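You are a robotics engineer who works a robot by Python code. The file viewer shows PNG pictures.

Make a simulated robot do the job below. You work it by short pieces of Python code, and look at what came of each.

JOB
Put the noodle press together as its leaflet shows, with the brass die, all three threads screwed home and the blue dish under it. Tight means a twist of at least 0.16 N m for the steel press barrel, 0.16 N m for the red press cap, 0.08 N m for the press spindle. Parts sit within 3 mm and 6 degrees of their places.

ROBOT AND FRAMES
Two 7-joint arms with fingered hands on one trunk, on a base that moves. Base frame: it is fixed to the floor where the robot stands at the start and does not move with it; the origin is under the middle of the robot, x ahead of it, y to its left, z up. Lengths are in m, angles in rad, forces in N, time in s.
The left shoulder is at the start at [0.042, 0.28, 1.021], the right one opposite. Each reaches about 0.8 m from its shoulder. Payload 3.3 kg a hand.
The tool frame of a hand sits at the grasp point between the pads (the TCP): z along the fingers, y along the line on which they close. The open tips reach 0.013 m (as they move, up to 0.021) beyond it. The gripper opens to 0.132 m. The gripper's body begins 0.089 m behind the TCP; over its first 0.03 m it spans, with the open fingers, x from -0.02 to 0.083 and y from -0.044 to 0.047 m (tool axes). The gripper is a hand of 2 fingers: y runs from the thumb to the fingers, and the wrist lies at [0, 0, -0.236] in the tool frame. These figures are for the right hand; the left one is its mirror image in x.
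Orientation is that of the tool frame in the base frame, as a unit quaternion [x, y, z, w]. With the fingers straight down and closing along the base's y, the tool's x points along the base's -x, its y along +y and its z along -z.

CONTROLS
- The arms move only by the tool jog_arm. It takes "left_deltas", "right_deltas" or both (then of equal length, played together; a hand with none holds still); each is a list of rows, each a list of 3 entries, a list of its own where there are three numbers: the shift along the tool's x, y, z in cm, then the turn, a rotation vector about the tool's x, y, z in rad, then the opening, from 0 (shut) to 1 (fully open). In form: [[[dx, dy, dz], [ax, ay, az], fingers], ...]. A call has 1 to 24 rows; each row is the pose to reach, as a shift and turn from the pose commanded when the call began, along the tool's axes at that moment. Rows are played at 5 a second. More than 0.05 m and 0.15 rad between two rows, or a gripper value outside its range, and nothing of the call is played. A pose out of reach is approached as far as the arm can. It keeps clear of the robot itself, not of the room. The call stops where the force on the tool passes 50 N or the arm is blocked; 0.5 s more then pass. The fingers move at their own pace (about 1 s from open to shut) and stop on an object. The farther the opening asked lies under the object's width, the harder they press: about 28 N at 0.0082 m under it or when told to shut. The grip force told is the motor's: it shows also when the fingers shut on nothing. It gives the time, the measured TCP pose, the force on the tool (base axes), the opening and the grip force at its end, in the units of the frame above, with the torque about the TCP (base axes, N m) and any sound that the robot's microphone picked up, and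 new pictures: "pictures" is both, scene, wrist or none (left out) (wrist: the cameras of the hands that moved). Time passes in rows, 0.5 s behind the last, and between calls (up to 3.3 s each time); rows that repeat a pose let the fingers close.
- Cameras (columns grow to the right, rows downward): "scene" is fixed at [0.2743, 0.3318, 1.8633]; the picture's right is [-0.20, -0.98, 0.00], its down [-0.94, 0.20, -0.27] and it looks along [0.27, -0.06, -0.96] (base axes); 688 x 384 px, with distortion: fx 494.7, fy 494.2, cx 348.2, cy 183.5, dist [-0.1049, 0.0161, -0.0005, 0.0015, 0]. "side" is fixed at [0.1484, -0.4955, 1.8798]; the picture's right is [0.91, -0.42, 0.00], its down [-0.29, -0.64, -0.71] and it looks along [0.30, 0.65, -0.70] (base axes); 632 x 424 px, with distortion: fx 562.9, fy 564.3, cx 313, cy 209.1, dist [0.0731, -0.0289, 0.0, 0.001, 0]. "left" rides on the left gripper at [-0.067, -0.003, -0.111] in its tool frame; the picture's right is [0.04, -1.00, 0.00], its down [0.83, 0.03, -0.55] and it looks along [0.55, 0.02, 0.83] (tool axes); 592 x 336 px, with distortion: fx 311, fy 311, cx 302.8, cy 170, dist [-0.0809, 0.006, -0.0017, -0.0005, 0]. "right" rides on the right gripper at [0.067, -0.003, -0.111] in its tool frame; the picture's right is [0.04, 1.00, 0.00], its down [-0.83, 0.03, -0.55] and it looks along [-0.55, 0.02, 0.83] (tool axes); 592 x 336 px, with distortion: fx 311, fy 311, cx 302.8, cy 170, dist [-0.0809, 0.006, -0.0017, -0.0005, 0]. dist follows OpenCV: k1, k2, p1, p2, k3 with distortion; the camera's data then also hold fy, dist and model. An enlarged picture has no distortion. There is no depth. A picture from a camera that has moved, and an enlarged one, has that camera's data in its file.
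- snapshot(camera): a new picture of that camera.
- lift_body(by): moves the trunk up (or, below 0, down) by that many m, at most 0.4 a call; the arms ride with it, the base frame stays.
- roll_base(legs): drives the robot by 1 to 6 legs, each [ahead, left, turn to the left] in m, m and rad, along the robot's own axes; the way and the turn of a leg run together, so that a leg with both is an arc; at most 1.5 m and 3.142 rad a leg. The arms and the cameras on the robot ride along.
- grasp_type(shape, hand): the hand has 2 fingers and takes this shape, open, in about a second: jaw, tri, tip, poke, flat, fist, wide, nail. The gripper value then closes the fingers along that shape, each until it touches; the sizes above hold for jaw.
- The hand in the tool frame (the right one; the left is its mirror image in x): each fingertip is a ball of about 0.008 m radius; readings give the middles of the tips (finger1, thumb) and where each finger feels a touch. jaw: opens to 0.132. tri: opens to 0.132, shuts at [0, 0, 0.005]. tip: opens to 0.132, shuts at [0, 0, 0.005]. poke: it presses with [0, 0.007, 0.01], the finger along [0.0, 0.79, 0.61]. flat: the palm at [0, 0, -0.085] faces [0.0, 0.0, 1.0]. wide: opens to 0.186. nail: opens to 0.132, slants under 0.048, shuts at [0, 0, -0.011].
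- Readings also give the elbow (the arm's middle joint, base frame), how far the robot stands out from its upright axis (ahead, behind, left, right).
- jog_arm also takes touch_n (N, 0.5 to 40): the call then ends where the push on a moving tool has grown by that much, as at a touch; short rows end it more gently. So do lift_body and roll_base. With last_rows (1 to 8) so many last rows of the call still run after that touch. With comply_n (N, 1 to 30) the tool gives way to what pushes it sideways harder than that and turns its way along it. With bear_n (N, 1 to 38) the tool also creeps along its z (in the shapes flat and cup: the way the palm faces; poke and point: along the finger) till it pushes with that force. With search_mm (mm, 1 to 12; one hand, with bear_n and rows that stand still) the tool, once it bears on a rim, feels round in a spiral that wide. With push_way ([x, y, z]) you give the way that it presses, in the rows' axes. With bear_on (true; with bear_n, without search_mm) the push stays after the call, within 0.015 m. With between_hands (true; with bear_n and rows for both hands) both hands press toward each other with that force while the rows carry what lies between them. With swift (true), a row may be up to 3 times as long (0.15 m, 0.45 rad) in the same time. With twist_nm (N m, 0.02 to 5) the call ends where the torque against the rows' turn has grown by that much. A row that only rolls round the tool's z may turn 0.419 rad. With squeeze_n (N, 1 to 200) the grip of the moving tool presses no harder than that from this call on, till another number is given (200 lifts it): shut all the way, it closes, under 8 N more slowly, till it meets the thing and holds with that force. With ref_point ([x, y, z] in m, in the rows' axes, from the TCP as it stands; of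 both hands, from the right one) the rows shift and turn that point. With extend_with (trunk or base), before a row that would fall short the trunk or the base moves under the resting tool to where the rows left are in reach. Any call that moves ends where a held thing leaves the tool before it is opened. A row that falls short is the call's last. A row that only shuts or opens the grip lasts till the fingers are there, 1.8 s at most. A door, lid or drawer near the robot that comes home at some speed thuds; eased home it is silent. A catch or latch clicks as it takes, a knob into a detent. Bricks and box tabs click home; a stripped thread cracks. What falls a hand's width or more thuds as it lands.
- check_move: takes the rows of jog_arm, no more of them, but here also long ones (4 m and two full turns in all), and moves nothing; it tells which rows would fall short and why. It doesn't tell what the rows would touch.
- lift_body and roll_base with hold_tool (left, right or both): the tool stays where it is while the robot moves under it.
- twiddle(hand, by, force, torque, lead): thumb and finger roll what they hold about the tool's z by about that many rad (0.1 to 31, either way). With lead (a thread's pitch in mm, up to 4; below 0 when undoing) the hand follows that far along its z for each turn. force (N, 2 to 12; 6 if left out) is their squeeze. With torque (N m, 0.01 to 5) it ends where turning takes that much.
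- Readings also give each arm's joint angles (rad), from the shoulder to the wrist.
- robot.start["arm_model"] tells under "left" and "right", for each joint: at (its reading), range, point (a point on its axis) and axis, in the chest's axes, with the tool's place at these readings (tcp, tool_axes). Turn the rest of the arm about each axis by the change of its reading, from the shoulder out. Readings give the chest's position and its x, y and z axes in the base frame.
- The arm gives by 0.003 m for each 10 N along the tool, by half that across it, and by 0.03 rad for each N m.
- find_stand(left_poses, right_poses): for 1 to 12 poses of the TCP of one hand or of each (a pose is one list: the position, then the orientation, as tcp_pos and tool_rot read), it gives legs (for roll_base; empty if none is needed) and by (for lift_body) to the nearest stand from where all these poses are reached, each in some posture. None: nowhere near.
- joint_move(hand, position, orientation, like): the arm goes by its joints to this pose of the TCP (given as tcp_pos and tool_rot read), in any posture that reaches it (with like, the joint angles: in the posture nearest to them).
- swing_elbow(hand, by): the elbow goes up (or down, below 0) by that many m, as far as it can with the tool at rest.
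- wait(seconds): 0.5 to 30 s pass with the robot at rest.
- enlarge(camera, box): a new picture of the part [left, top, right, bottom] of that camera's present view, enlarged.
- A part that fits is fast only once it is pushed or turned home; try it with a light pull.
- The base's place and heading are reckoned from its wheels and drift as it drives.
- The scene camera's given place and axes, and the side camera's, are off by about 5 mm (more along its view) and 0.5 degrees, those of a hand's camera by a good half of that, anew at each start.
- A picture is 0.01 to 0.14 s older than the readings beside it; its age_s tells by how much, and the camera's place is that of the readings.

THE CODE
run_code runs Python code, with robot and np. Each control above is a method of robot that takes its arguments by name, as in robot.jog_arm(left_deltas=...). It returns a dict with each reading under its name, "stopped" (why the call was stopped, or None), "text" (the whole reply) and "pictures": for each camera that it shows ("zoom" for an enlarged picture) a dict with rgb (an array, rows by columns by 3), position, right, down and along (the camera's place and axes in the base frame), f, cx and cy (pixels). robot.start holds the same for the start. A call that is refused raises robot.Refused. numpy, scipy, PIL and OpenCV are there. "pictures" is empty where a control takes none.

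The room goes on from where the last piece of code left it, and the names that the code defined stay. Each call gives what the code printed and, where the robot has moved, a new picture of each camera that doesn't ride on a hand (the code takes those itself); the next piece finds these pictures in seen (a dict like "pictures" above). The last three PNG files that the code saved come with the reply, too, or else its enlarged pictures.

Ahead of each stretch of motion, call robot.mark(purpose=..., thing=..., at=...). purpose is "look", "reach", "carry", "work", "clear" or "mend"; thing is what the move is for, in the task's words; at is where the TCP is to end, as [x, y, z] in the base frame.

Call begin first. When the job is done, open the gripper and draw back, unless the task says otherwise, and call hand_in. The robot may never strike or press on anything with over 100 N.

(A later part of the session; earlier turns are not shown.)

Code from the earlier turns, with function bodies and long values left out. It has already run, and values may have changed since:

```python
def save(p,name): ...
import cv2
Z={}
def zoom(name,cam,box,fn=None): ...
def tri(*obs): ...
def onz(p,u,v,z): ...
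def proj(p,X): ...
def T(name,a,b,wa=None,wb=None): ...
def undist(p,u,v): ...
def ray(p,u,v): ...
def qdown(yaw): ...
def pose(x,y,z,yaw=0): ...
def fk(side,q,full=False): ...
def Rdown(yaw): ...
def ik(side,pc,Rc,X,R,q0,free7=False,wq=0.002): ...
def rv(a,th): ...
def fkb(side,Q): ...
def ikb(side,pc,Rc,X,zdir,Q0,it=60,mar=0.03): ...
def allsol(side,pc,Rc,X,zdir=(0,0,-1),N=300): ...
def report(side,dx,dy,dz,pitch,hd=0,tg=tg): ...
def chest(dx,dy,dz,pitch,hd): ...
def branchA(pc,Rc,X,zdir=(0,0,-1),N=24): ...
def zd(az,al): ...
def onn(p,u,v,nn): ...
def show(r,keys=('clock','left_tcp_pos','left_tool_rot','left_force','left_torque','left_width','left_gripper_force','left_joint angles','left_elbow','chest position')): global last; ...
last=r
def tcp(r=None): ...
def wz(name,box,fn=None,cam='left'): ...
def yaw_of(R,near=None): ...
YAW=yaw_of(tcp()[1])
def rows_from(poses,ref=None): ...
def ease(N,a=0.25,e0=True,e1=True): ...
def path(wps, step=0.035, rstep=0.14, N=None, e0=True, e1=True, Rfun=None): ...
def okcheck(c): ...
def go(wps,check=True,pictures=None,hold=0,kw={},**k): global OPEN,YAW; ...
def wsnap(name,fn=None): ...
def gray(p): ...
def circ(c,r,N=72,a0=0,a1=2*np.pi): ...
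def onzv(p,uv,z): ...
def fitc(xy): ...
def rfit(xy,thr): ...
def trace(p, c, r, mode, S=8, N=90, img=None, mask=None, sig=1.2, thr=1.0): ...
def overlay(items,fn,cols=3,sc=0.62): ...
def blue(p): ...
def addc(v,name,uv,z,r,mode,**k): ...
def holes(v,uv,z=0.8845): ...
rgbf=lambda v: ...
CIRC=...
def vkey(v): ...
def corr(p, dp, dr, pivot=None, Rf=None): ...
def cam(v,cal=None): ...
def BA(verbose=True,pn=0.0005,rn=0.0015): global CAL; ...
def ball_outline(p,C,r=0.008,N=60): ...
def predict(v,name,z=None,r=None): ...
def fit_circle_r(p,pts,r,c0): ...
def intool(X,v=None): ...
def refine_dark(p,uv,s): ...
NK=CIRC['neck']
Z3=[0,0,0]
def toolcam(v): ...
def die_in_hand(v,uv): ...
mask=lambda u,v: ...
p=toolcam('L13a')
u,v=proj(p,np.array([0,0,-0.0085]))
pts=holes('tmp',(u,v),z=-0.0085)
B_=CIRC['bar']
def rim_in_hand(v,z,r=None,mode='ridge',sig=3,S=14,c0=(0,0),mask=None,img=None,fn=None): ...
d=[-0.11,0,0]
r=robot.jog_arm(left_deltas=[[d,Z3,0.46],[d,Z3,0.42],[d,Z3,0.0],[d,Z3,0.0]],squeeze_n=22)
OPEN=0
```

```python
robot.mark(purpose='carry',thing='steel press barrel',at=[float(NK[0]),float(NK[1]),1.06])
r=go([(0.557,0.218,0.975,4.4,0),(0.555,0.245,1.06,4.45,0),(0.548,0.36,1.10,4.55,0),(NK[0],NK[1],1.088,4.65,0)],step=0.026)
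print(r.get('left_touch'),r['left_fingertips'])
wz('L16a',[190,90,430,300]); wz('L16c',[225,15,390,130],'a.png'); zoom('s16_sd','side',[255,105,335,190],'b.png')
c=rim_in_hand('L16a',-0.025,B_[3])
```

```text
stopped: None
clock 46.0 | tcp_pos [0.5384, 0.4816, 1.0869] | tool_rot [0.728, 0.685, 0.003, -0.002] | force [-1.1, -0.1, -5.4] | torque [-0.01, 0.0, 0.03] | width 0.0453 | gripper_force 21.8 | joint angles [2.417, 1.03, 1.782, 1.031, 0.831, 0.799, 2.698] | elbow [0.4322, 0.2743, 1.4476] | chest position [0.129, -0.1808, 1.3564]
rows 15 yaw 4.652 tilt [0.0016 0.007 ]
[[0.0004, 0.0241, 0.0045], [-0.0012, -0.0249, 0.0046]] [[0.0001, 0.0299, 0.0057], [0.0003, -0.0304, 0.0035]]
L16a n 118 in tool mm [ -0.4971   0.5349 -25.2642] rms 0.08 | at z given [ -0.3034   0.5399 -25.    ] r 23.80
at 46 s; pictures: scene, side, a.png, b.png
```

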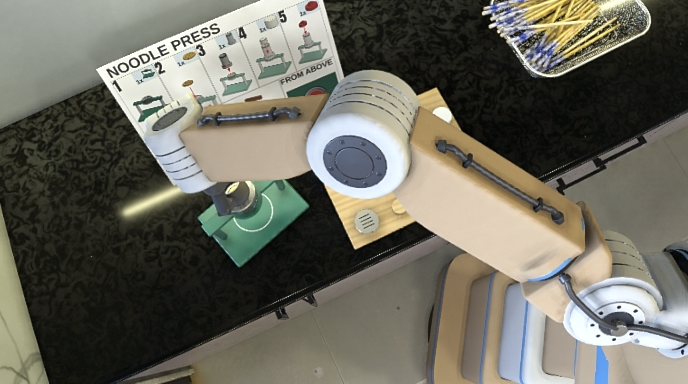

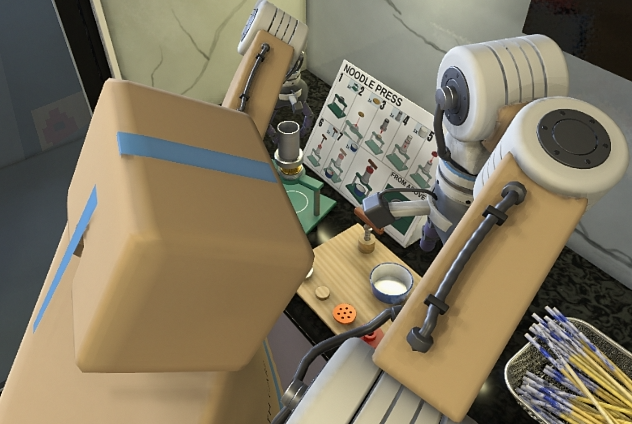

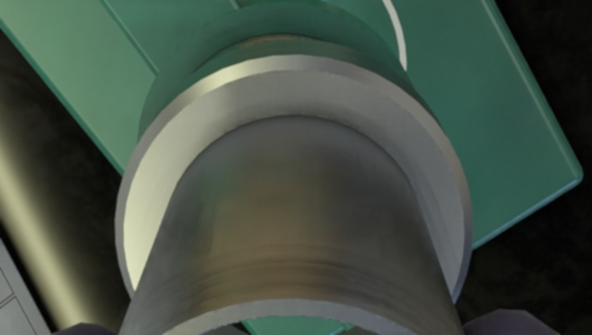

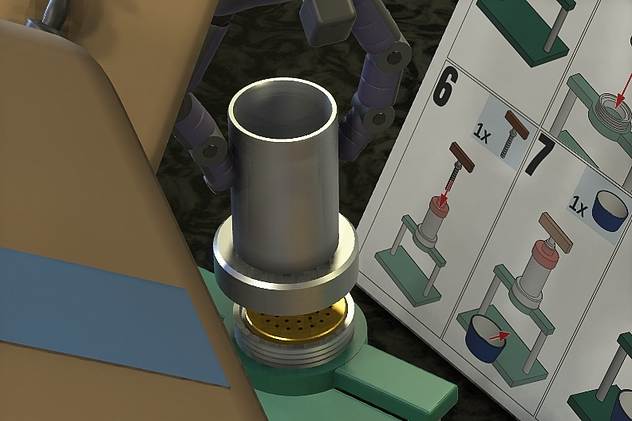

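```python
vis=[]
# flange geometry from the first pictures
p=cam('bar_sd'); vis.append((p,[proj(p,circ([B_[0],B_[1],z],rr,90)) for z,rr in ((0.8845,0.033),(0.883,0.0348),(0.868,0.0348))]))
p=cam('s16_sd'); zt=1.088+0.0253
pts,c,r_=trace(p,[0.539,0.481,zt],B_[3],'ridge',S=10,sig=1.8); print('top',c,r_,fit_circle_r(p,pts,B_[3],c))
vis.append((p,[pts]+[proj(p,circ([c[0],c[1],zt-(B_[2]-z)],rr,90)) for z,rr in ((0.883,0.0348),(0.868,0.0348))]+[proj(p,circ(NK,NK[3],90))]))
p=toolcam('L16c')
vis.append((p,[proj(p,circ([-0.0005,-0.0003,0.0253-(B_[2]-z)],rr,90)) for z,rr in ((0.8845,0.033),(0.868,0.0348))]+[proj(p,circ([0,0,z-1.088],rr,90)) for z,rr in ((0.979,0.036),(0.8762,0.0408),(0.979,0.0297))]))
overlay(vis,'a.png',cols=2,sc=1.15)
```

```text
top [0.5379 0.4794 1.1133] 0.023813883097540626 (array([0.5365, 0.4759, 1.116 ]), np.float64(0.00014828541984253097))
at 46 s; pictures: a.png
```

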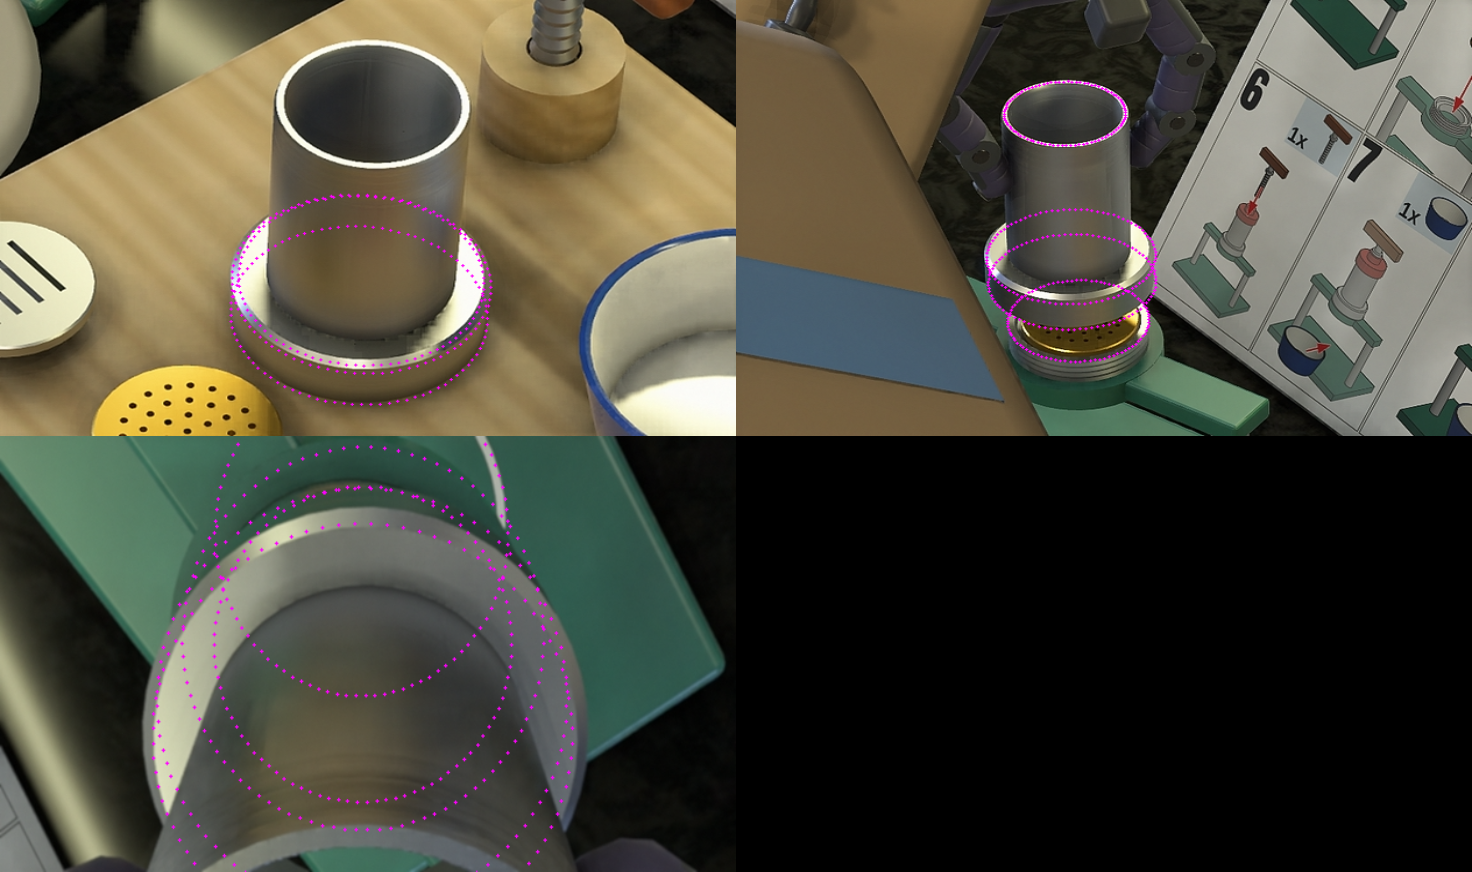

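```python
rot=[0.001,-0.006,0]
rows=[[[0.03*s,0.215*s,z],[x*s for x in rot],0.0] for s,z in ((0.5,0.5),(1,1.1),(1,1.6),(1,2.0))]
r=robot.jog_arm(left_deltas=rows); show(r); print(tcp()[1][:2,2])
zoom('s17_sd','side',[255,115,335,195],'b.png'); wz('L17c',[225,15,390,130],'c.png')
p=cam('s17_sd'); zt=1.068+0.0253
pts,c,r_=trace(p,[0.54,0.481,zt],B_[3],'ridge',S=10,sig=1.8); print('top',c,r_,'lateral',(c[:2]-NK[:2])@[0.928,-0.372],'along',(c[:2]-NK[:2])@[0.372,0.928])
```

```text
stopped: None
clock 47.1 | tcp_pos [0.5403, 0.4815, 1.0683] | tool_rot [0.729, 0.684, -0.001, 0.0] | force [0.0, 1.2, -4.4] | torque [-0.01, 0.0, 0.05] | width 0.0453 | gripper_force 21.9 | joint angles [2.365, 1.073, 1.857, 0.993, 0.799, 0.801, 2.691] | elbow [0.4341, 0.2805, 1.4348] | chest position [0.1291, -0.1808, 1.3564]
[-0.0015 -0.0014]
top [0.5406 0.4799 1.0933] 0.023649349541910506 lateral 0.000400798414704715 along -0.00040233566352760344
at 47 s; pictures: scene, side, b.png, c.png
```

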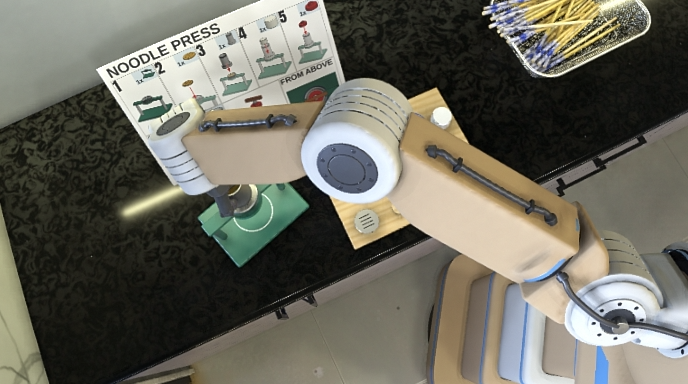

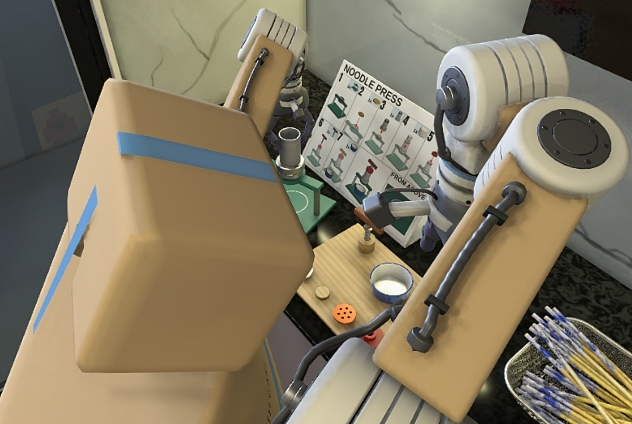

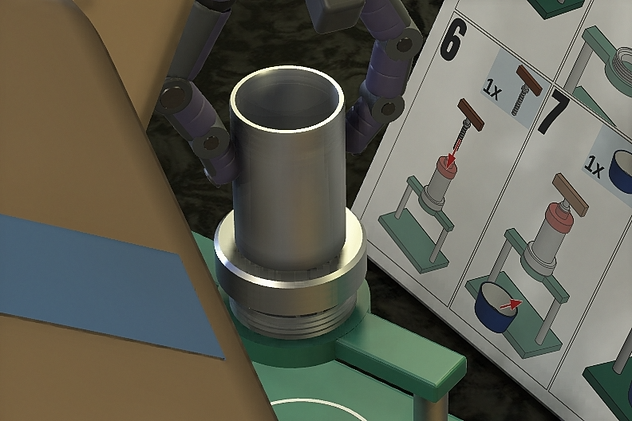

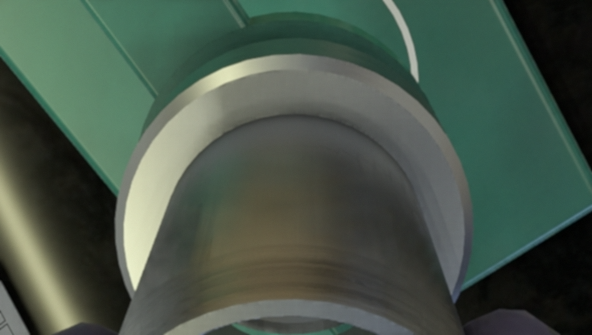

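```python
rows=[[[0,0,0.15*(i+1)],Z3,0.0] for i in range(14)]
r=robot.jog_arm(left_deltas=rows,touch_n=6); show(r); print(tcp()[1][:2,2]); print(r['text'][-420:])
zoom('s18_sd','side',[255,115,335,195],'b.png'); wz('L18c',[225,15,390,130],'c.png'); wz('L18a',[190,90,430,300])
c=rim_in_hand('L18a',-0.025,B_[3])
def side_top(v,zt,r=None,c0=None,**k):
    p=cam(v); c0=NK if c0 is None else c0
    pts,c,r_=trace(p,[c0[0],c0[1],zt],r or B_[3],k.pop('mode','ridge'),S=k.pop('S',14),sig=1.8,**k)
    o=p['position']; d=c-o; ax=np.array([c0[0],c0[1]]); s=((ax-o[:2])@d[:2])/(d[:2]@d[:2]); x=o+s*d
    print(v,'top z on axis %.4f'%x[2],'lateral mm %.2f'%(1e3*(x[:2]-ax)@[0.928,-0.372]),'r %.4f'%r_); return x
side_top('s18_sd',tcp()[0][2]+0.0253)
```

```text
stopped: stopped in row 9 (left hand): the force on the tool changed by as much as was asked; the commanded pose now lies on the row's line, as far along as the tool got
clock 49.5 | tcp_pos [0.5409, 0.4808, 1.0589] | tool_rot [0.729, 0.684, -0.001, 0.001] | force [-1.8, -1.1, -2.2] | torque [0.02, -0.05, -0.02] | width 0.0453 | gripper_force 21.5 | joint angles [2.334, 1.094, 1.897, 0.979, 0.78, 0.796, 2.684] | elbow [0.4295, 0.2846, 1.428] | chest position [0.1288, -0.181, 1.3568]
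[-0.0001 -0.0028]
travel left (down, up): [-0.638, 0.123]
robot x, y, heading: [0.1248, -0.1855, -0.393]
stands out: [0.338, 0.311, 0.824, 0.342]
chest position: [0.1288, -0.181, 1.3568]
chest axes: [[0.9245, -0.3811, -0.0044], [0.3811, 0.9245, -0.0033], [0.0053, 0.0013, 1.0]]
stopped in row 9 (left hand): the force on the tool changed by as much as was asked; the commanded pose now lies on the row's line, as far along as the tool got
L18a n 116 in tool mm [ -0.6824  -0.1155 -25.4065] rms 0.09 | at z given [ -0.3848  -0.111  -25.    ] r 23.84
s18_sd top z on axis 1.0831 lateral mm -0.04 r 0.0238
at 49 s; pictures: scene, side, b.png, c.png
```

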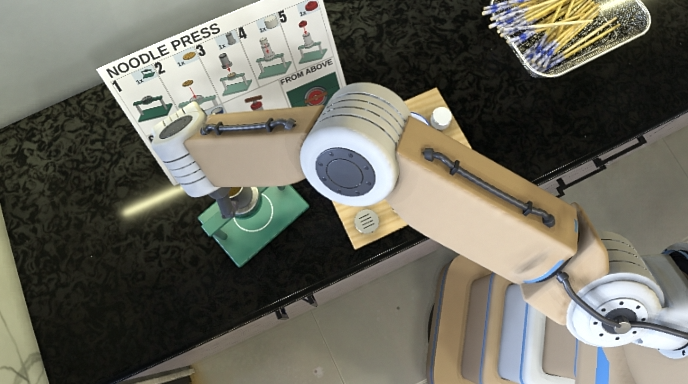

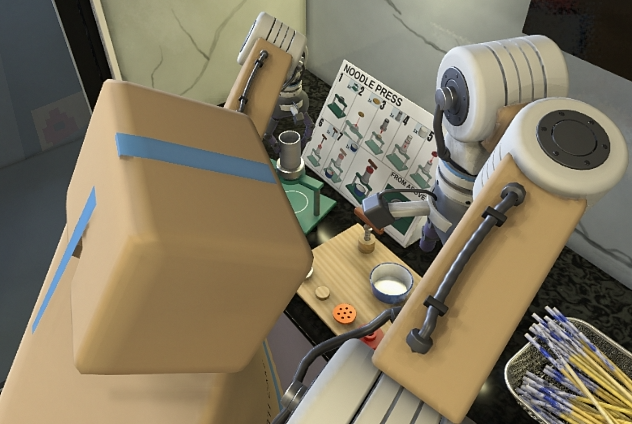

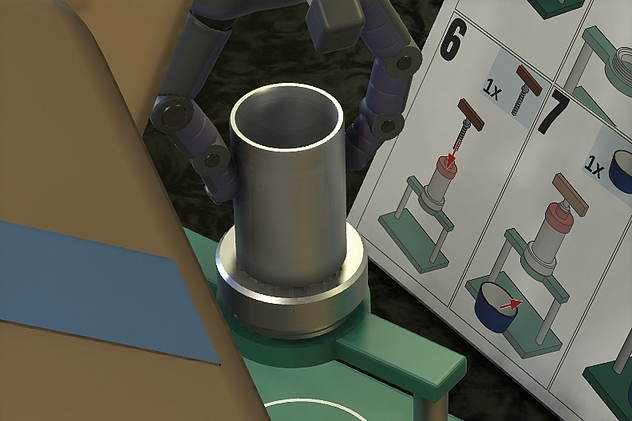

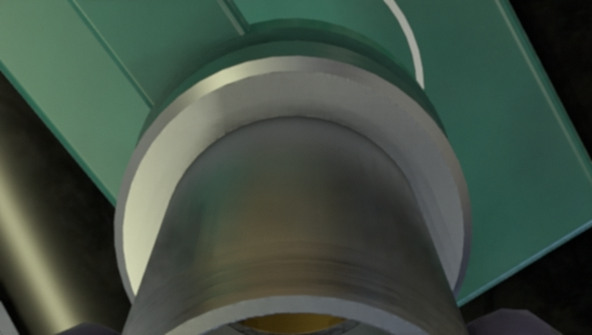

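```python
robot.mark(purpose='work',thing='steel press barrel',at=[float(NK[0]),float(NK[1]),1.053])
def turn(angles,**kw):
    global YAW
    y0=yaw_of(tcp()[1],YAW)
    r=robot.jog_arm(left_deltas=[[[0,0,0],[0,0,float(a)],OPEN] for a in angles],**kw); show(r)
    q7=r['left_joint angles'][6]; YAW=yaw_of(tcp()[1],q7+1.95)
    print('turned %.2f yaw %.2f'%(y0-YAW,YAW),'mean force',r.get('left_mean force'),'touch',r.get('left_touch'))
    print([l for l in r['text'].split('\n') if not l.startswith(('left_','right_','chest','stands','robot x','trunk','clock'))])
    return r
r=turn(np.cumsum([0.15,0.25]+[0.3]*9),bear_n=4,twist_nm=0.2)
zoom('s19_sd','side',[255,115,350,225],'b.png'); side_top('s19_sd',tcp()[0][2]+0.0253)
wz('L19a',[190,90,430,300]); c=rim_in_hand('L19a',-0.025,B_[3])
```

```text
stopped: None
clock 52.2 | tcp_pos [0.5399, 0.4815, 1.0562] | tool_rot [-0.698, 0.716, -0.003, -0.003] | force [-2.9, -0.7, -0.4] | torque [0.0, 0.06, 0.02] | width 0.0446 | gripper_force 22.4 | joint angles [1.871, 1.323, 1.934, 0.319, 1.424, 0.635, 0.262] | elbow [0.4016, 0.3174, 1.3614] | chest position [0.1285, -0.1811, 1.3569]
turned 3.10 yaw 1.55 mean force None touch [[0.0005, 0.0258, 0.0045], [-0.001, -0.0253, 0.0043]]
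["left joints allow a turn about the tool's z of: [3.316, -4.712]"]
s19_sd top z on axis 1.0817 lateral mm -0.11 r 0.0238
L19a n 84 in tool mm [ -1.1897   0.7628 -27.9417] rms 0.13 | at z given [  1.0117   0.8292 -25.    ] r 24.57
at 52 s; pictures: scene, side, b.png
```

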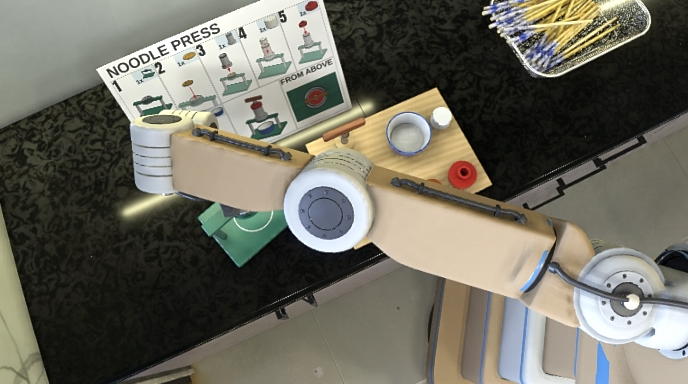

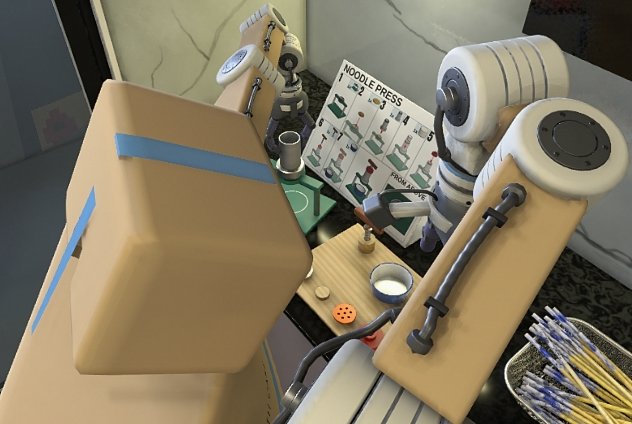

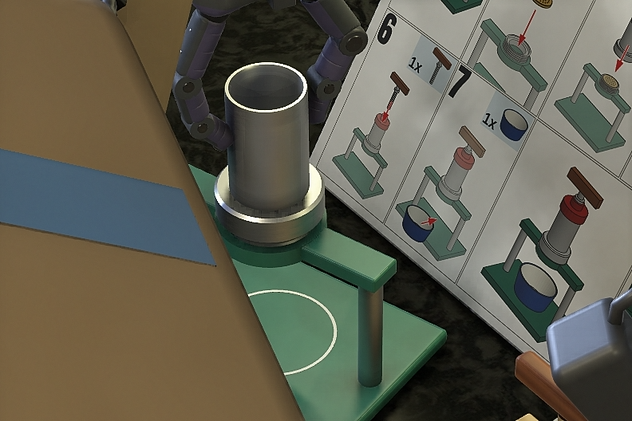

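```python
r=turn(np.cumsum([0.12]+[0.2]*14),bear_n=3,twist_nm=0.11)
zoom('s20_sd','side',[255,115,350,225],'b.png'); side_top('s20_sd',1.081)
wz('L20a',[190,90,430,300],'a.png'); c=rim_in_hand('L20a',-0.028,B_[3])
```

```text
stopped: None
clock 55.7 | tcp_pos [0.5412, 0.4823, 1.0558] | tool_rot [0.635, 0.772, -0.001, -0.001] | force [-1.1, -3.5, -1.5] | torque [-0.01, 0.0, 0.03] | width 0.0445 | gripper_force 22.4 | joint angles [1.778, 1.37, 2.061, 0.208, 1.449, 0.682, -2.597] | elbow [0.392, 0.3223, 1.351] | chest position [0.1287, -0.181, 1.3569]
turned 2.92 yaw -1.38 mean force None touch [[0.001, 0.0242, 0.0048], [-0.0011, -0.026, 0.0043]]
["left joints allow a turn about the tool's z of: [0.349, -6.283]"]
s20_sd top z on axis 1.0803 lateral mm -0.10 r 0.0238
L20a n 114 in tool mm [ -0.7535  -0.4433 -25.4257] rms 0.12 | at z given [ -2.6369  -0.463  -28.    ] r 23.01
at 56 s; pictures: scene, side, b.png, a.png
```

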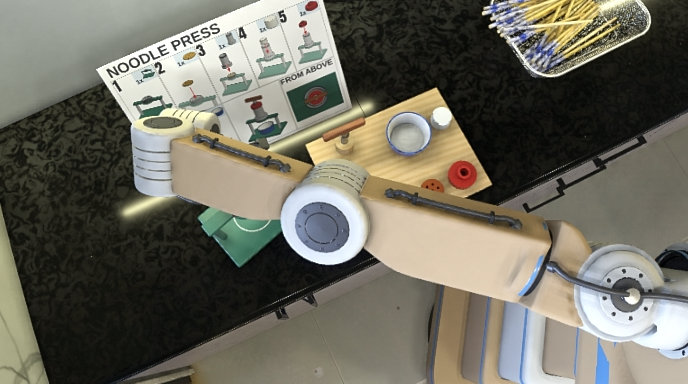

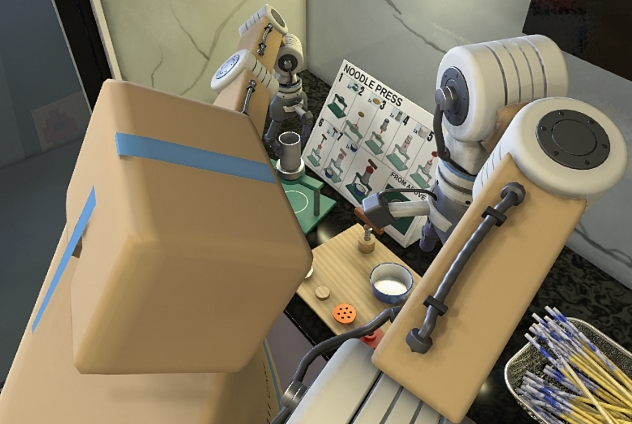

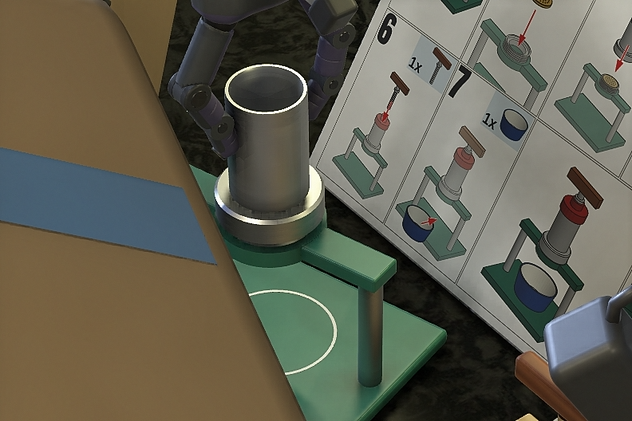

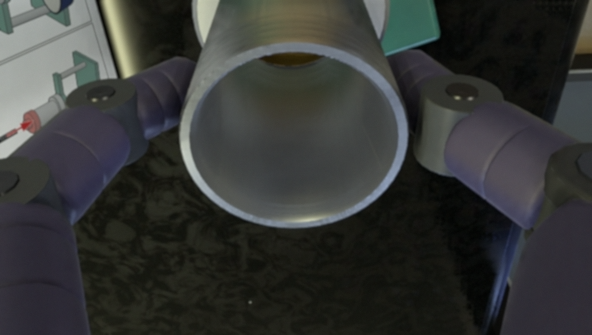

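```python
def windback(a,op,pre=1,dz=0,check=True):
    global OPEN,YAW
    N=int(np.ceil(a/0.41)); 
    rows=[[[0,0,0],Z3,op]]*pre+[[[0,0,0],[0,0,-float(a*(i+1)/N)],op] for i in range(N)]
    if check:
        c=robot.check_move(left_deltas=rows)
        if not okcheck(c): print(c['text']); raise RuntimeError('reach')
    r=robot.jog_arm(left_deltas=rows); show(r); OPEN=op; YAW=yaw_of(tcp()[1],YAW+a); print('yaw',YAW,tcp()[1][:2,2]); return r
r=windback(5.7,0.46)
wz('L21a',[190,90,430,300],'a.png'); c=rim_in_hand('L21a',-0.025,B_[3])
zoom('s21_sd','side',[255,115,350,225],'b.png'); side_top('s21_sd',1.081)
```

```text
stopped: None
clock 60.6 | tcp_pos [0.5418, 0.4793, 1.0542] | tool_rot [0.828, 0.561, 0.0, 0.003] | force [0.7, 0.4, -0.1] | torque [-0.03, -0.03, 0.01] | width 0.0605 | gripper_force 0.1 | joint angles [2.786, 1.145, 2.15, 1.103, -0.258, 0.853, 1.618] | elbow [0.3993, 0.3009, 1.445] | chest position [0.1283, -0.182, 1.3569]
yaw 4.332564266425094 [ 0.0034 -0.005 ]
L21a n 120 in tool mm [  0.3267  -0.7141 -26.5185] rms 0.05 | at z given [  1.4712  -0.7071 -25.    ] r 24.16
s21_sd top z on axis 1.0802 lateral mm -0.10 r 0.0238
at 61 s; pictures: scene, side, a.png, b.png
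```

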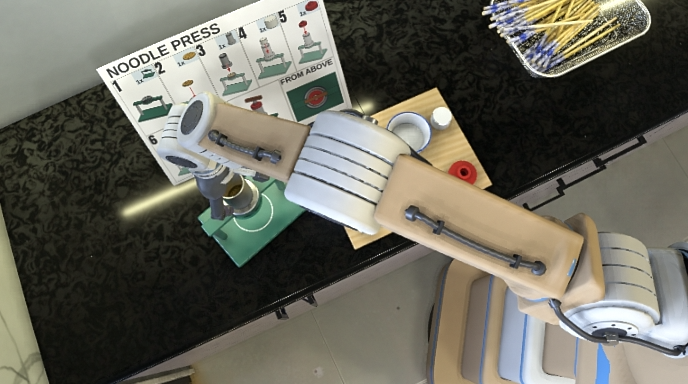

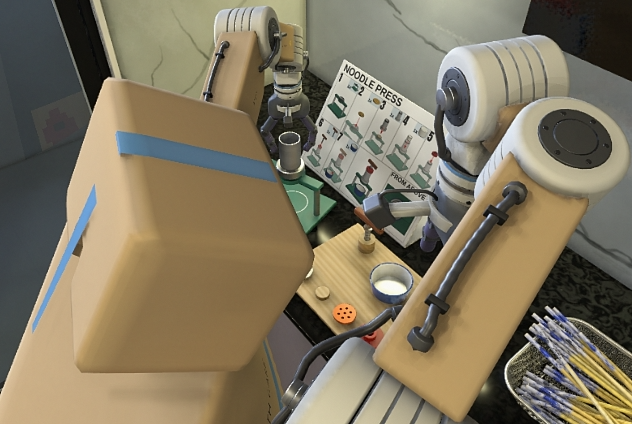

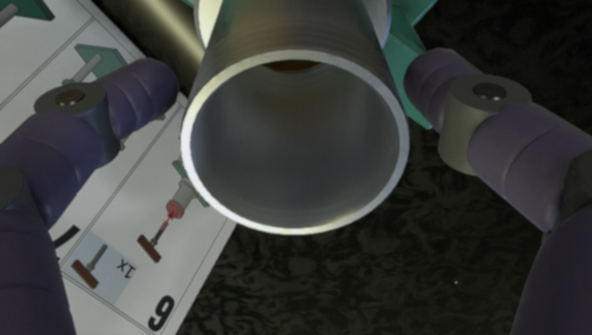

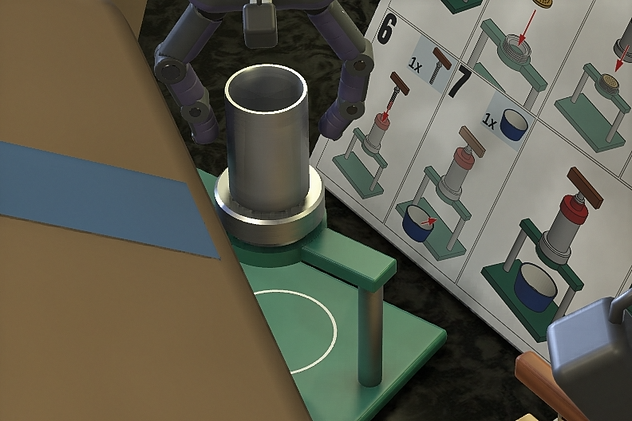

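```python
def close(d=(0,0,0),sq=22,pre=None,n_=2):
    global OPEN
    d=[float(x) for x in d]
    rows=([[d,Z3,pre]] if pre else [])+[[d,Z3,0.0]]*n_
    r=robot.jog_arm(left_deltas=rows,squeeze_n=sq); show(r); OPEN=0.0; print('touch',r.get('left_touch'),'mean',r.get('left_mean force')); return r
r=close((0.03,-0.06,0),sq=18)
r=turn(np.cumsum([0.12]+[0.22]*23),bear_n=3,twist_nm=0.11)
zoom('s22_sd','side',[255,115,350,225],'b.png'); side_top('s22_sd',1.079)
```

```text
stopped: None
clock 62.0 | tcp_pos [0.539, 0.4802, 1.0539] | tool_rot [0.829, 0.559, -0.001, 0.003] | force [-0.7, -0.7, -0.3] | torque [0.02, 0.01, 0.07] | width 0.0449 | gripper_force 17.8 | joint angles [2.784, 1.147, 2.149, 1.1, -0.255, 0.855, 1.614] | elbow [0.4002, 0.3027, 1.447] | chest position [0.128, -0.1816, 1.3568]
touch [[-0.0005, 0.0249, 0.0051], [0.0004, -0.025, 0.0038]] mean None
stopped: None
clock 67.3 | tcp_pos [0.5401, 0.481, 1.0516] | tool_rot [0.414, 0.91, -0.001, 0.0] | force [0.2, -1.3, 0.4] | torque [-0.02, -0.01, 0.03] | width 0.0449 | gripper_force 18.7 | joint angles [1.784, 1.321, 1.96, 0.304, 1.428, 0.579, -2.121] | elbow [0.4036, 0.3155, 1.3568] | chest position [0.1289, -0.1818, 1.3581]
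turned 5.18 yaw -0.85 mean force None touch [[-0.0002, 0.0252, 0.0052], [-0.0002, -0.0248, 0.004]]
["left joints allow a turn about the tool's z of: [0.873, -6.283]"]
s22_sd top z on axis 1.0773 lateral mm -1.01 r 0.0245
at 67 s; pictures: scene, side, b.png
```

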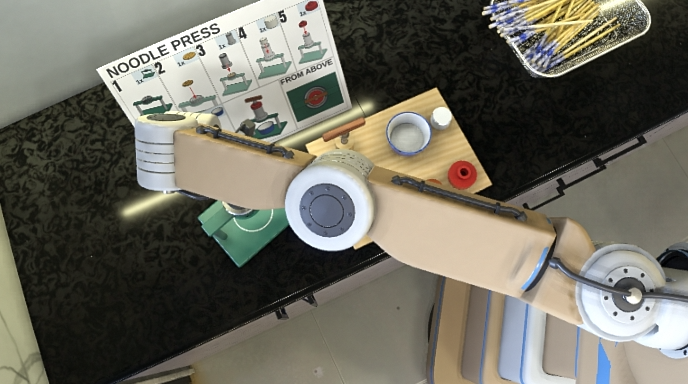

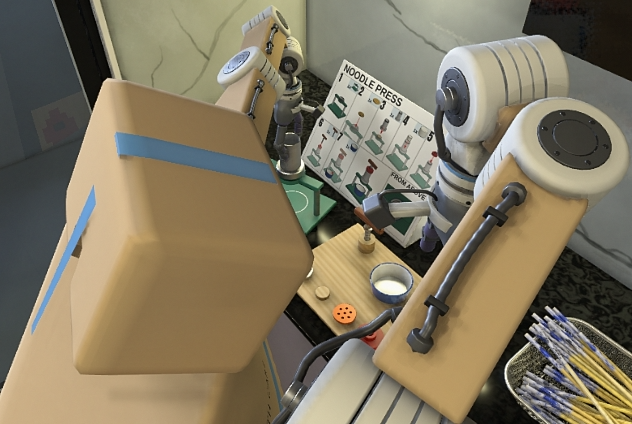

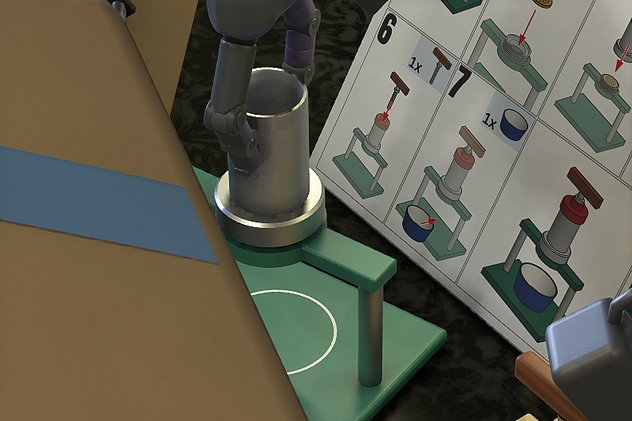

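```python
r=windback(4.9,0.46)
wz('L23a',[190,90,430,300]); c=rim_in_hand('L23a',-0.026,B_[3])
zoom('s23_sd','side',[255,115,350,225]); side_top('s23_sd',1.078)
r=close((np.clip(c[0]*100*0.7,-0.1,0.1),np.clip((c[1]*100-0.03)*0.7,-0.1,0.1),0),sq=18)
r=turn(np.cumsum([0.1]+[0.16]*23),bear_n=4,twist_nm=0.11)
zoom('s24_sd','side',[255,115,350,225],'b.png')
```

```text
stopped: None
clock 71.0 | tcp_pos [0.54, 0.4804, 1.0514] | tool_rot [0.896, 0.444, 0.0, 0.001] | force [0.2, 0.0, -0.2] | torque [0.02, 0.01, -0.02] | width 0.061 | gripper_force 0.0 | joint angles [2.756, 1.138, 2.133, 1.11, -0.19, 0.85, 1.395] | elbow [0.4032, 0.3017, 1.4449] | chest position [0.128, -0.1818, 1.3559]
yaw 4.061731471337219 [ 0.0009 -0.0018]
L23a n 120 in tool mm [ -0.0429  -0.3353 -27.6445] rms 0.05 | at z given [  1.206   -0.3201 -26.    ] r 24.20
s23_sd top z on axis 1.0778 lateral mm -0.10 r 0.0238
stopped: None
clock 72.8 | tcp_pos [0.5399, 0.4808, 1.051] | tool_rot [0.898, 0.44, 0.001, 0.002] | force [-0.2, 0.6, 0.3] | torque [0.01, 0.04, -0.02] | width 0.0458 | gripper_force 17.9 | joint angles [2.756, 1.14, 2.131, 1.11, -0.187, 0.85, 1.388] | elbow [0.4024, 0.3001, 1.4415] | chest position [0.1278, -0.1814, 1.3557]
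touch [[0.001, 0.0252, 0.0051], [-0.0005, -0.0249, 0.0039]] mean None
stopped: None
clock 78.1 | tcp_pos [0.5408, 0.4808, 1.0479] | tool_rot [-0.132, 0.991, -0.002, 0.001] | force [-0.8, -0.3, 2.8] | torque [0.05, 0.03, 0.06] | width 0.0457 | gripper_force 18.1 | joint angles [1.969, 1.183, 1.861, 0.672, 1.25, 0.593, -1.276] | elbow [0.4332, 0.2937, 1.3824] | chest position [0.1277, -0.1822, 1.3557]
turned 3.79 yaw 0.26 mean force None touch [[-0.0008, 0.0247, 0.0054], [0.0007, -0.0251, 0.0043]]
["left joints allow a turn about the tool's z of: [1.92, -5.934]"]
at 78 s; pictures: scene, side, b.png
```

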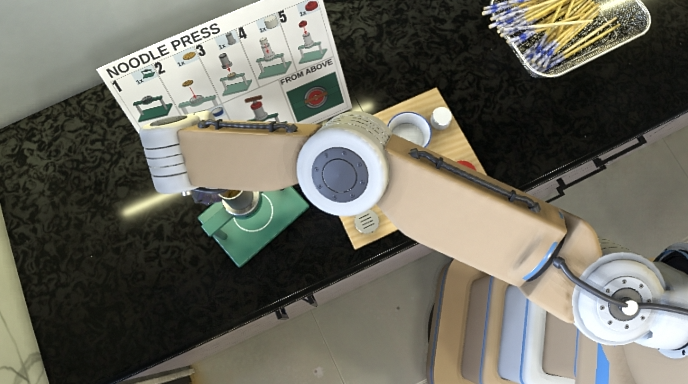

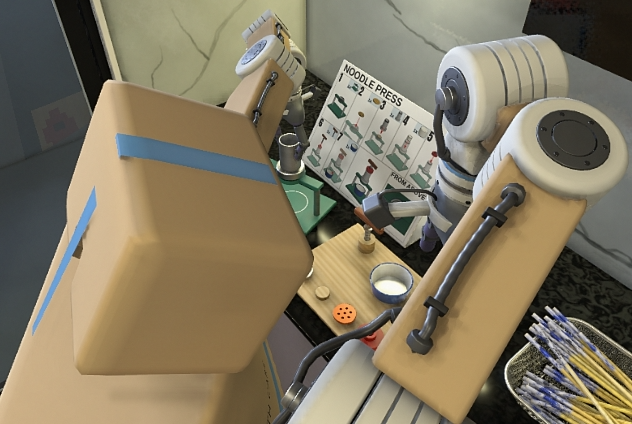

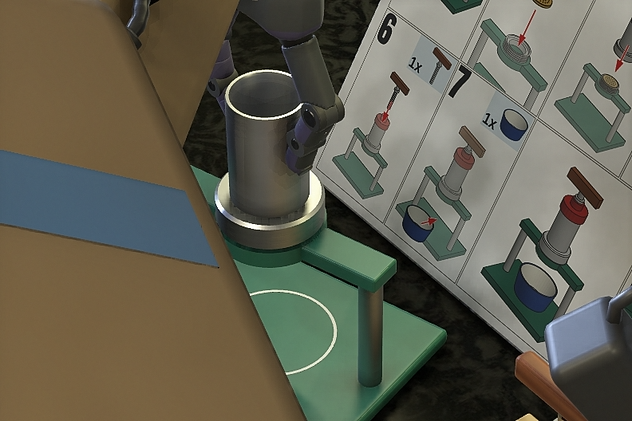

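```python
side_top('s24_sd',1.076,mask=lambda u,v:u<280)
r=turn(np.cumsum([0.1]*18),bear_n=5,twist_nm=0.12)
zoom('s25_sd','side',[255,115,350,225],'b.png')
```

```text
s24_sd top z on axis 1.0760 lateral mm -0.17 r 0.0238
stopped: None
clock 82.1 | tcp_pos [0.5406, 0.4821, 1.0458] | tool_rot [0.693, 0.721, -0.001, 0.0] | force [-1.3, 1.2, 4.2] | torque [-0.01, 0.01, 0.01] | width 0.0457 | gripper_force 18.1 | joint angles [1.723, 1.342, 2.03, 0.251, 1.436, 0.592, -2.768] | elbow [0.4001, 0.3168, 1.3522] | chest position [0.1283, -0.182, 1.3566]
turned 1.80 yaw -1.53 mean force None touch [[0.0004, 0.0246, 0.0049], [-0.0004, -0.0252, 0.0045]]
["left joints allow a turn about the tool's z of: [0.175, -6.283]"]
at 82 s; pictures: scene, side, b.png
```

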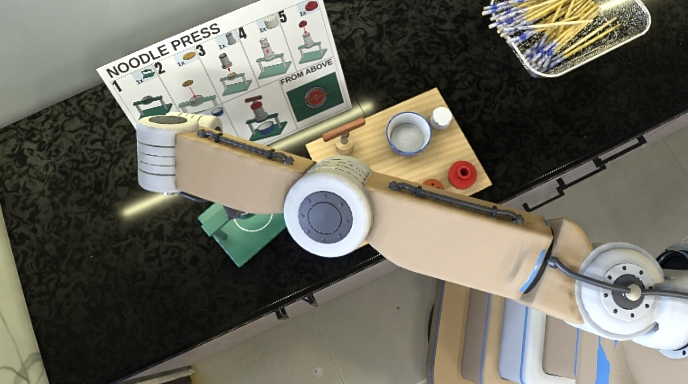

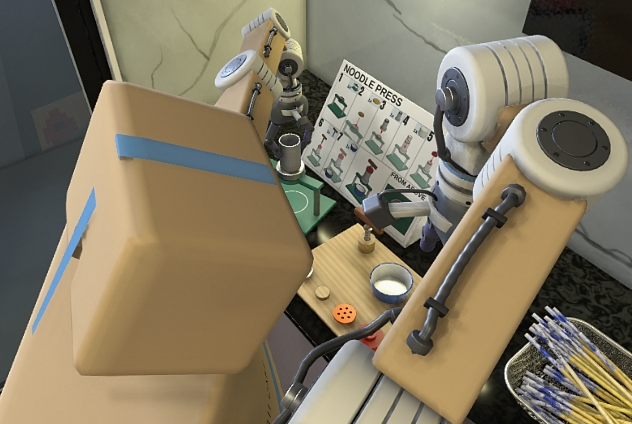

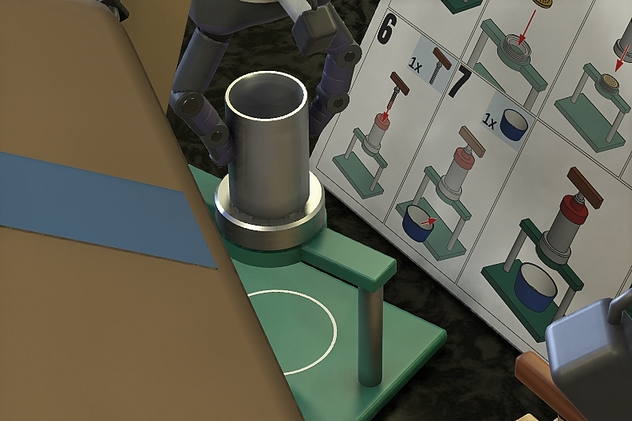

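```python
side_top('s25_sd',1.075)
zoom('s25b_sd','side',[272,155,315,188],'a.png')
wz('L25a',[190,90,430,300]); c=rim_in_hand('L25a',-0.028,B_[3])
```

```text
s25_sd top z on axis 1.0751 lateral mm -0.11 r 0.0239
L25a n 112 in tool mm [  0.0072   0.2725 -29.1997] rms 0.10 | at z given [  0.9366   0.2925 -28.    ] r 24.08
at 82 s; pictures: a.png
```

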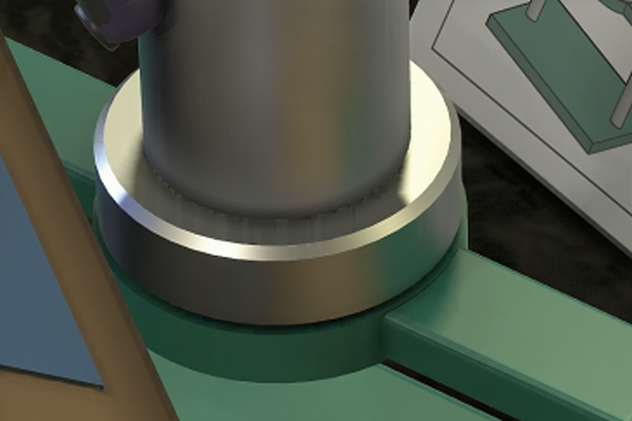

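```python
r=windback(4.9,0.46)
wz('L26a',[190,90,430,300]); c=rim_in_hand('L26a',-0.029,B_[3])
r=close((np.clip(c[0]*100*0.7,-0.1,0.1),np.clip((c[1]*100-0.03)*0.7,-0.1,0.1),0),sq=18)
r=turn(np.cumsum([0.1]+[0.14]*23),bear_n=5,twist_nm=0.12)
zoom('s27_sd','side',[255,115,350,225],'b.png')
```

```text
stopped: None
clock 86.6 | tcp_pos [0.54, 0.4786, 1.0448] | tool_rot [0.993, 0.116, 0.001, 0.004] | force [0.2, 0.9, 0.2] | torque [0.0, 0.0, 0.02] | width 0.0606 | gripper_force 0.1 | joint angles [2.674, 1.131, 2.101, 1.11, -0.016, 0.848, 0.831] | elbow [0.4092, 0.2991, 1.4416] | chest position [0.1282, -0.1807, 1.3555]
yaw 3.374178289387607 [ 0.0029 -0.0077]
L26a n 120 in tool mm [ -0.3837  -1.3066 -30.8587] rms 0.04 | at z given [  1.0768  -1.3112 -29.    ] r 24.28
stopped: None
clock 87.5 | tcp_pos [0.54, 0.4814, 1.0442] | tool_rot [0.993, 0.114, 0.0, 0.003] | force [-0.8, 0.8, 0.6] | torque [0.02, -0.03, -0.02] | width 0.0469 | gripper_force 12.0 | joint angles [2.674, 1.133, 2.096, 1.107, -0.012, 0.85, 0.824] | elbow [0.4084, 0.2979, 1.44] | chest position [0.1283, -0.1806, 1.3556]
touch [[-0.0019, 0.0249, 0.0056], [0.0006, -0.0246, 0.005]] mean None
stopped: stopped in row 16 (left hand): the torque grew by the amount asked; the commanded pose is now the measured one
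clock 91.0 | tcp_pos [0.5406, 0.482, 1.0428] | tool_rot [-0.682, 0.731, 0.001, 0.0] | force [0.3, 0.1, 1.3] | torque [0.01, 0.05, -0.24] | width 0.0451 | gripper_force 18.2 | joint angles [2.272, 1.11, 1.948, 0.977, 0.763, 0.766, -0.473] | elbow [0.4352, 0.2828, 1.4197] | chest position [0.1286, -0.1809, 1.3555]
turned 1.87 yaw 1.50 mean force None touch [[0.0006, 0.0255, 0.0052], [0.0002, -0.024, 0.0037]]
["left joints allow a turn about the tool's z of: [3.142, -4.712]", 'stopped in row 16 (left hand): the torque grew by the amount asked; the commanded pose is now the measured one']
at 91 s; pictures: scene, side, b.png
```

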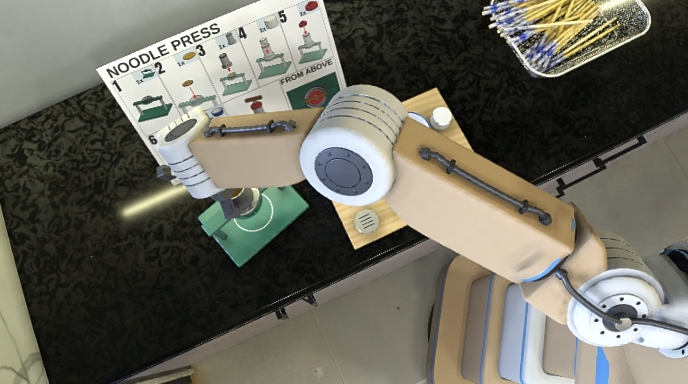

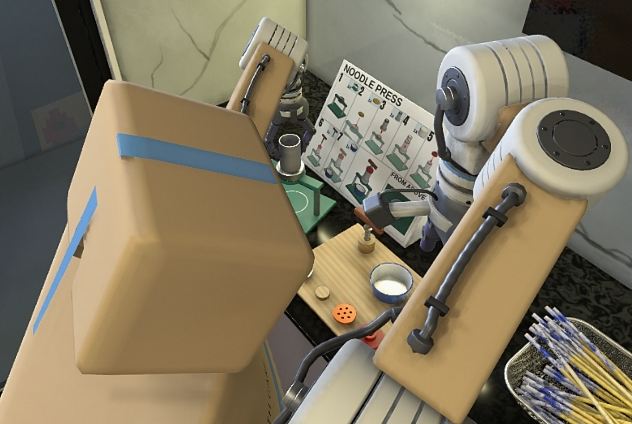

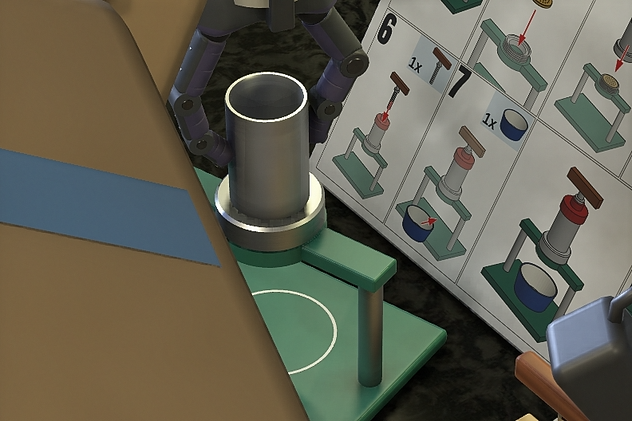

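```python
side_top('s27_sd',1.074)
def shift(a,b,box):
    A=gray(Z[a])[box[1]:box[3],box[0]:box[2]]; B=gray(Z[b])[box[1]:box[3],box[0]:box[2]]
    return np.round(cv2.phaseCorrelate(A,B,cv2.createHanningWindow(A.shape[::-1],cv2.CV_64F))[0],2)
print('stand end shift px',shift('s19_sd','s27_sd',(340,230,420,310)))
def nudge(a,hold=2,**kw):
    r=robot.jog_arm(left_deltas=[[[0,0,0],[0,0,float(a)],OPEN]]*(1+hold),**kw)
    global last; last=r
    print('a',a,'torque',r['left_torque'],'force',r.get('left_mean force'),'yaw %.3f'%yaw_of(tcp()[1],YAW),'j7',r['left_joint angles'][6],r['stopped'],[k for k in r if 'sound' in k or 'mean' in k],[l for l in r['text'].split('\n') if 'sound' in l or 'heard' in l]); return r
r=nudge(0.04)
```

```text
s27_sd top z on axis 1.0742 lateral mm -0.13 r 0.0239
stand end shift px [ 0.08 -0.01]
a 0.04 torque [0.0, 0.0, 0.0] force [0.48, -1.9, -0.51] yaw 1.473 j7 -0.492 None ['left_mean force', 'right_mean force'] []
at 92 s; pictures: scene, side
```

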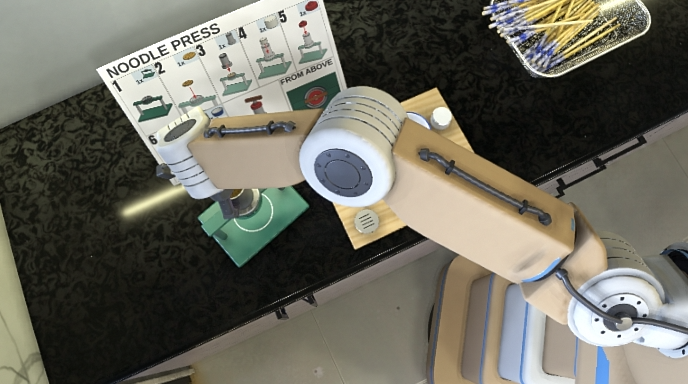

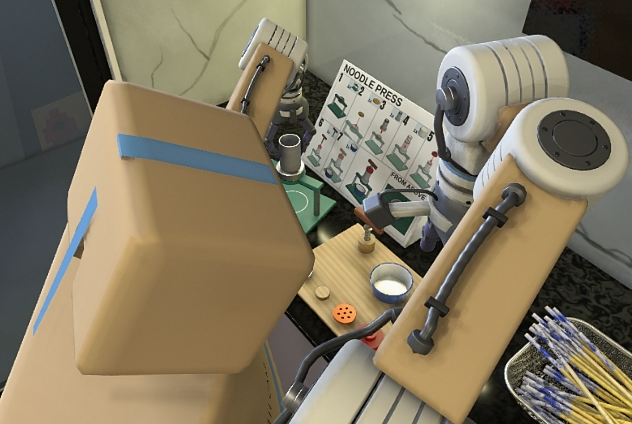

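```python
r=nudge(0.05,hold=2,bear_n=6)
zoom('s28_sd','side',[255,115,350,225]); print('stand end shift px',shift('s19_sd','s28_sd',(340,230,420,310)))
```

```text
a 0.05 torque [-0.01, 0.02, 0.26] force [0.29, -3.27, 4.59] yaw 1.426 j7 -0.525 None ['left_mean force', 'right_mean force'] []
stand end shift px [ 0.08 -0.01]
at 93 s; pictures: scene, side, 175_zoom.png
```

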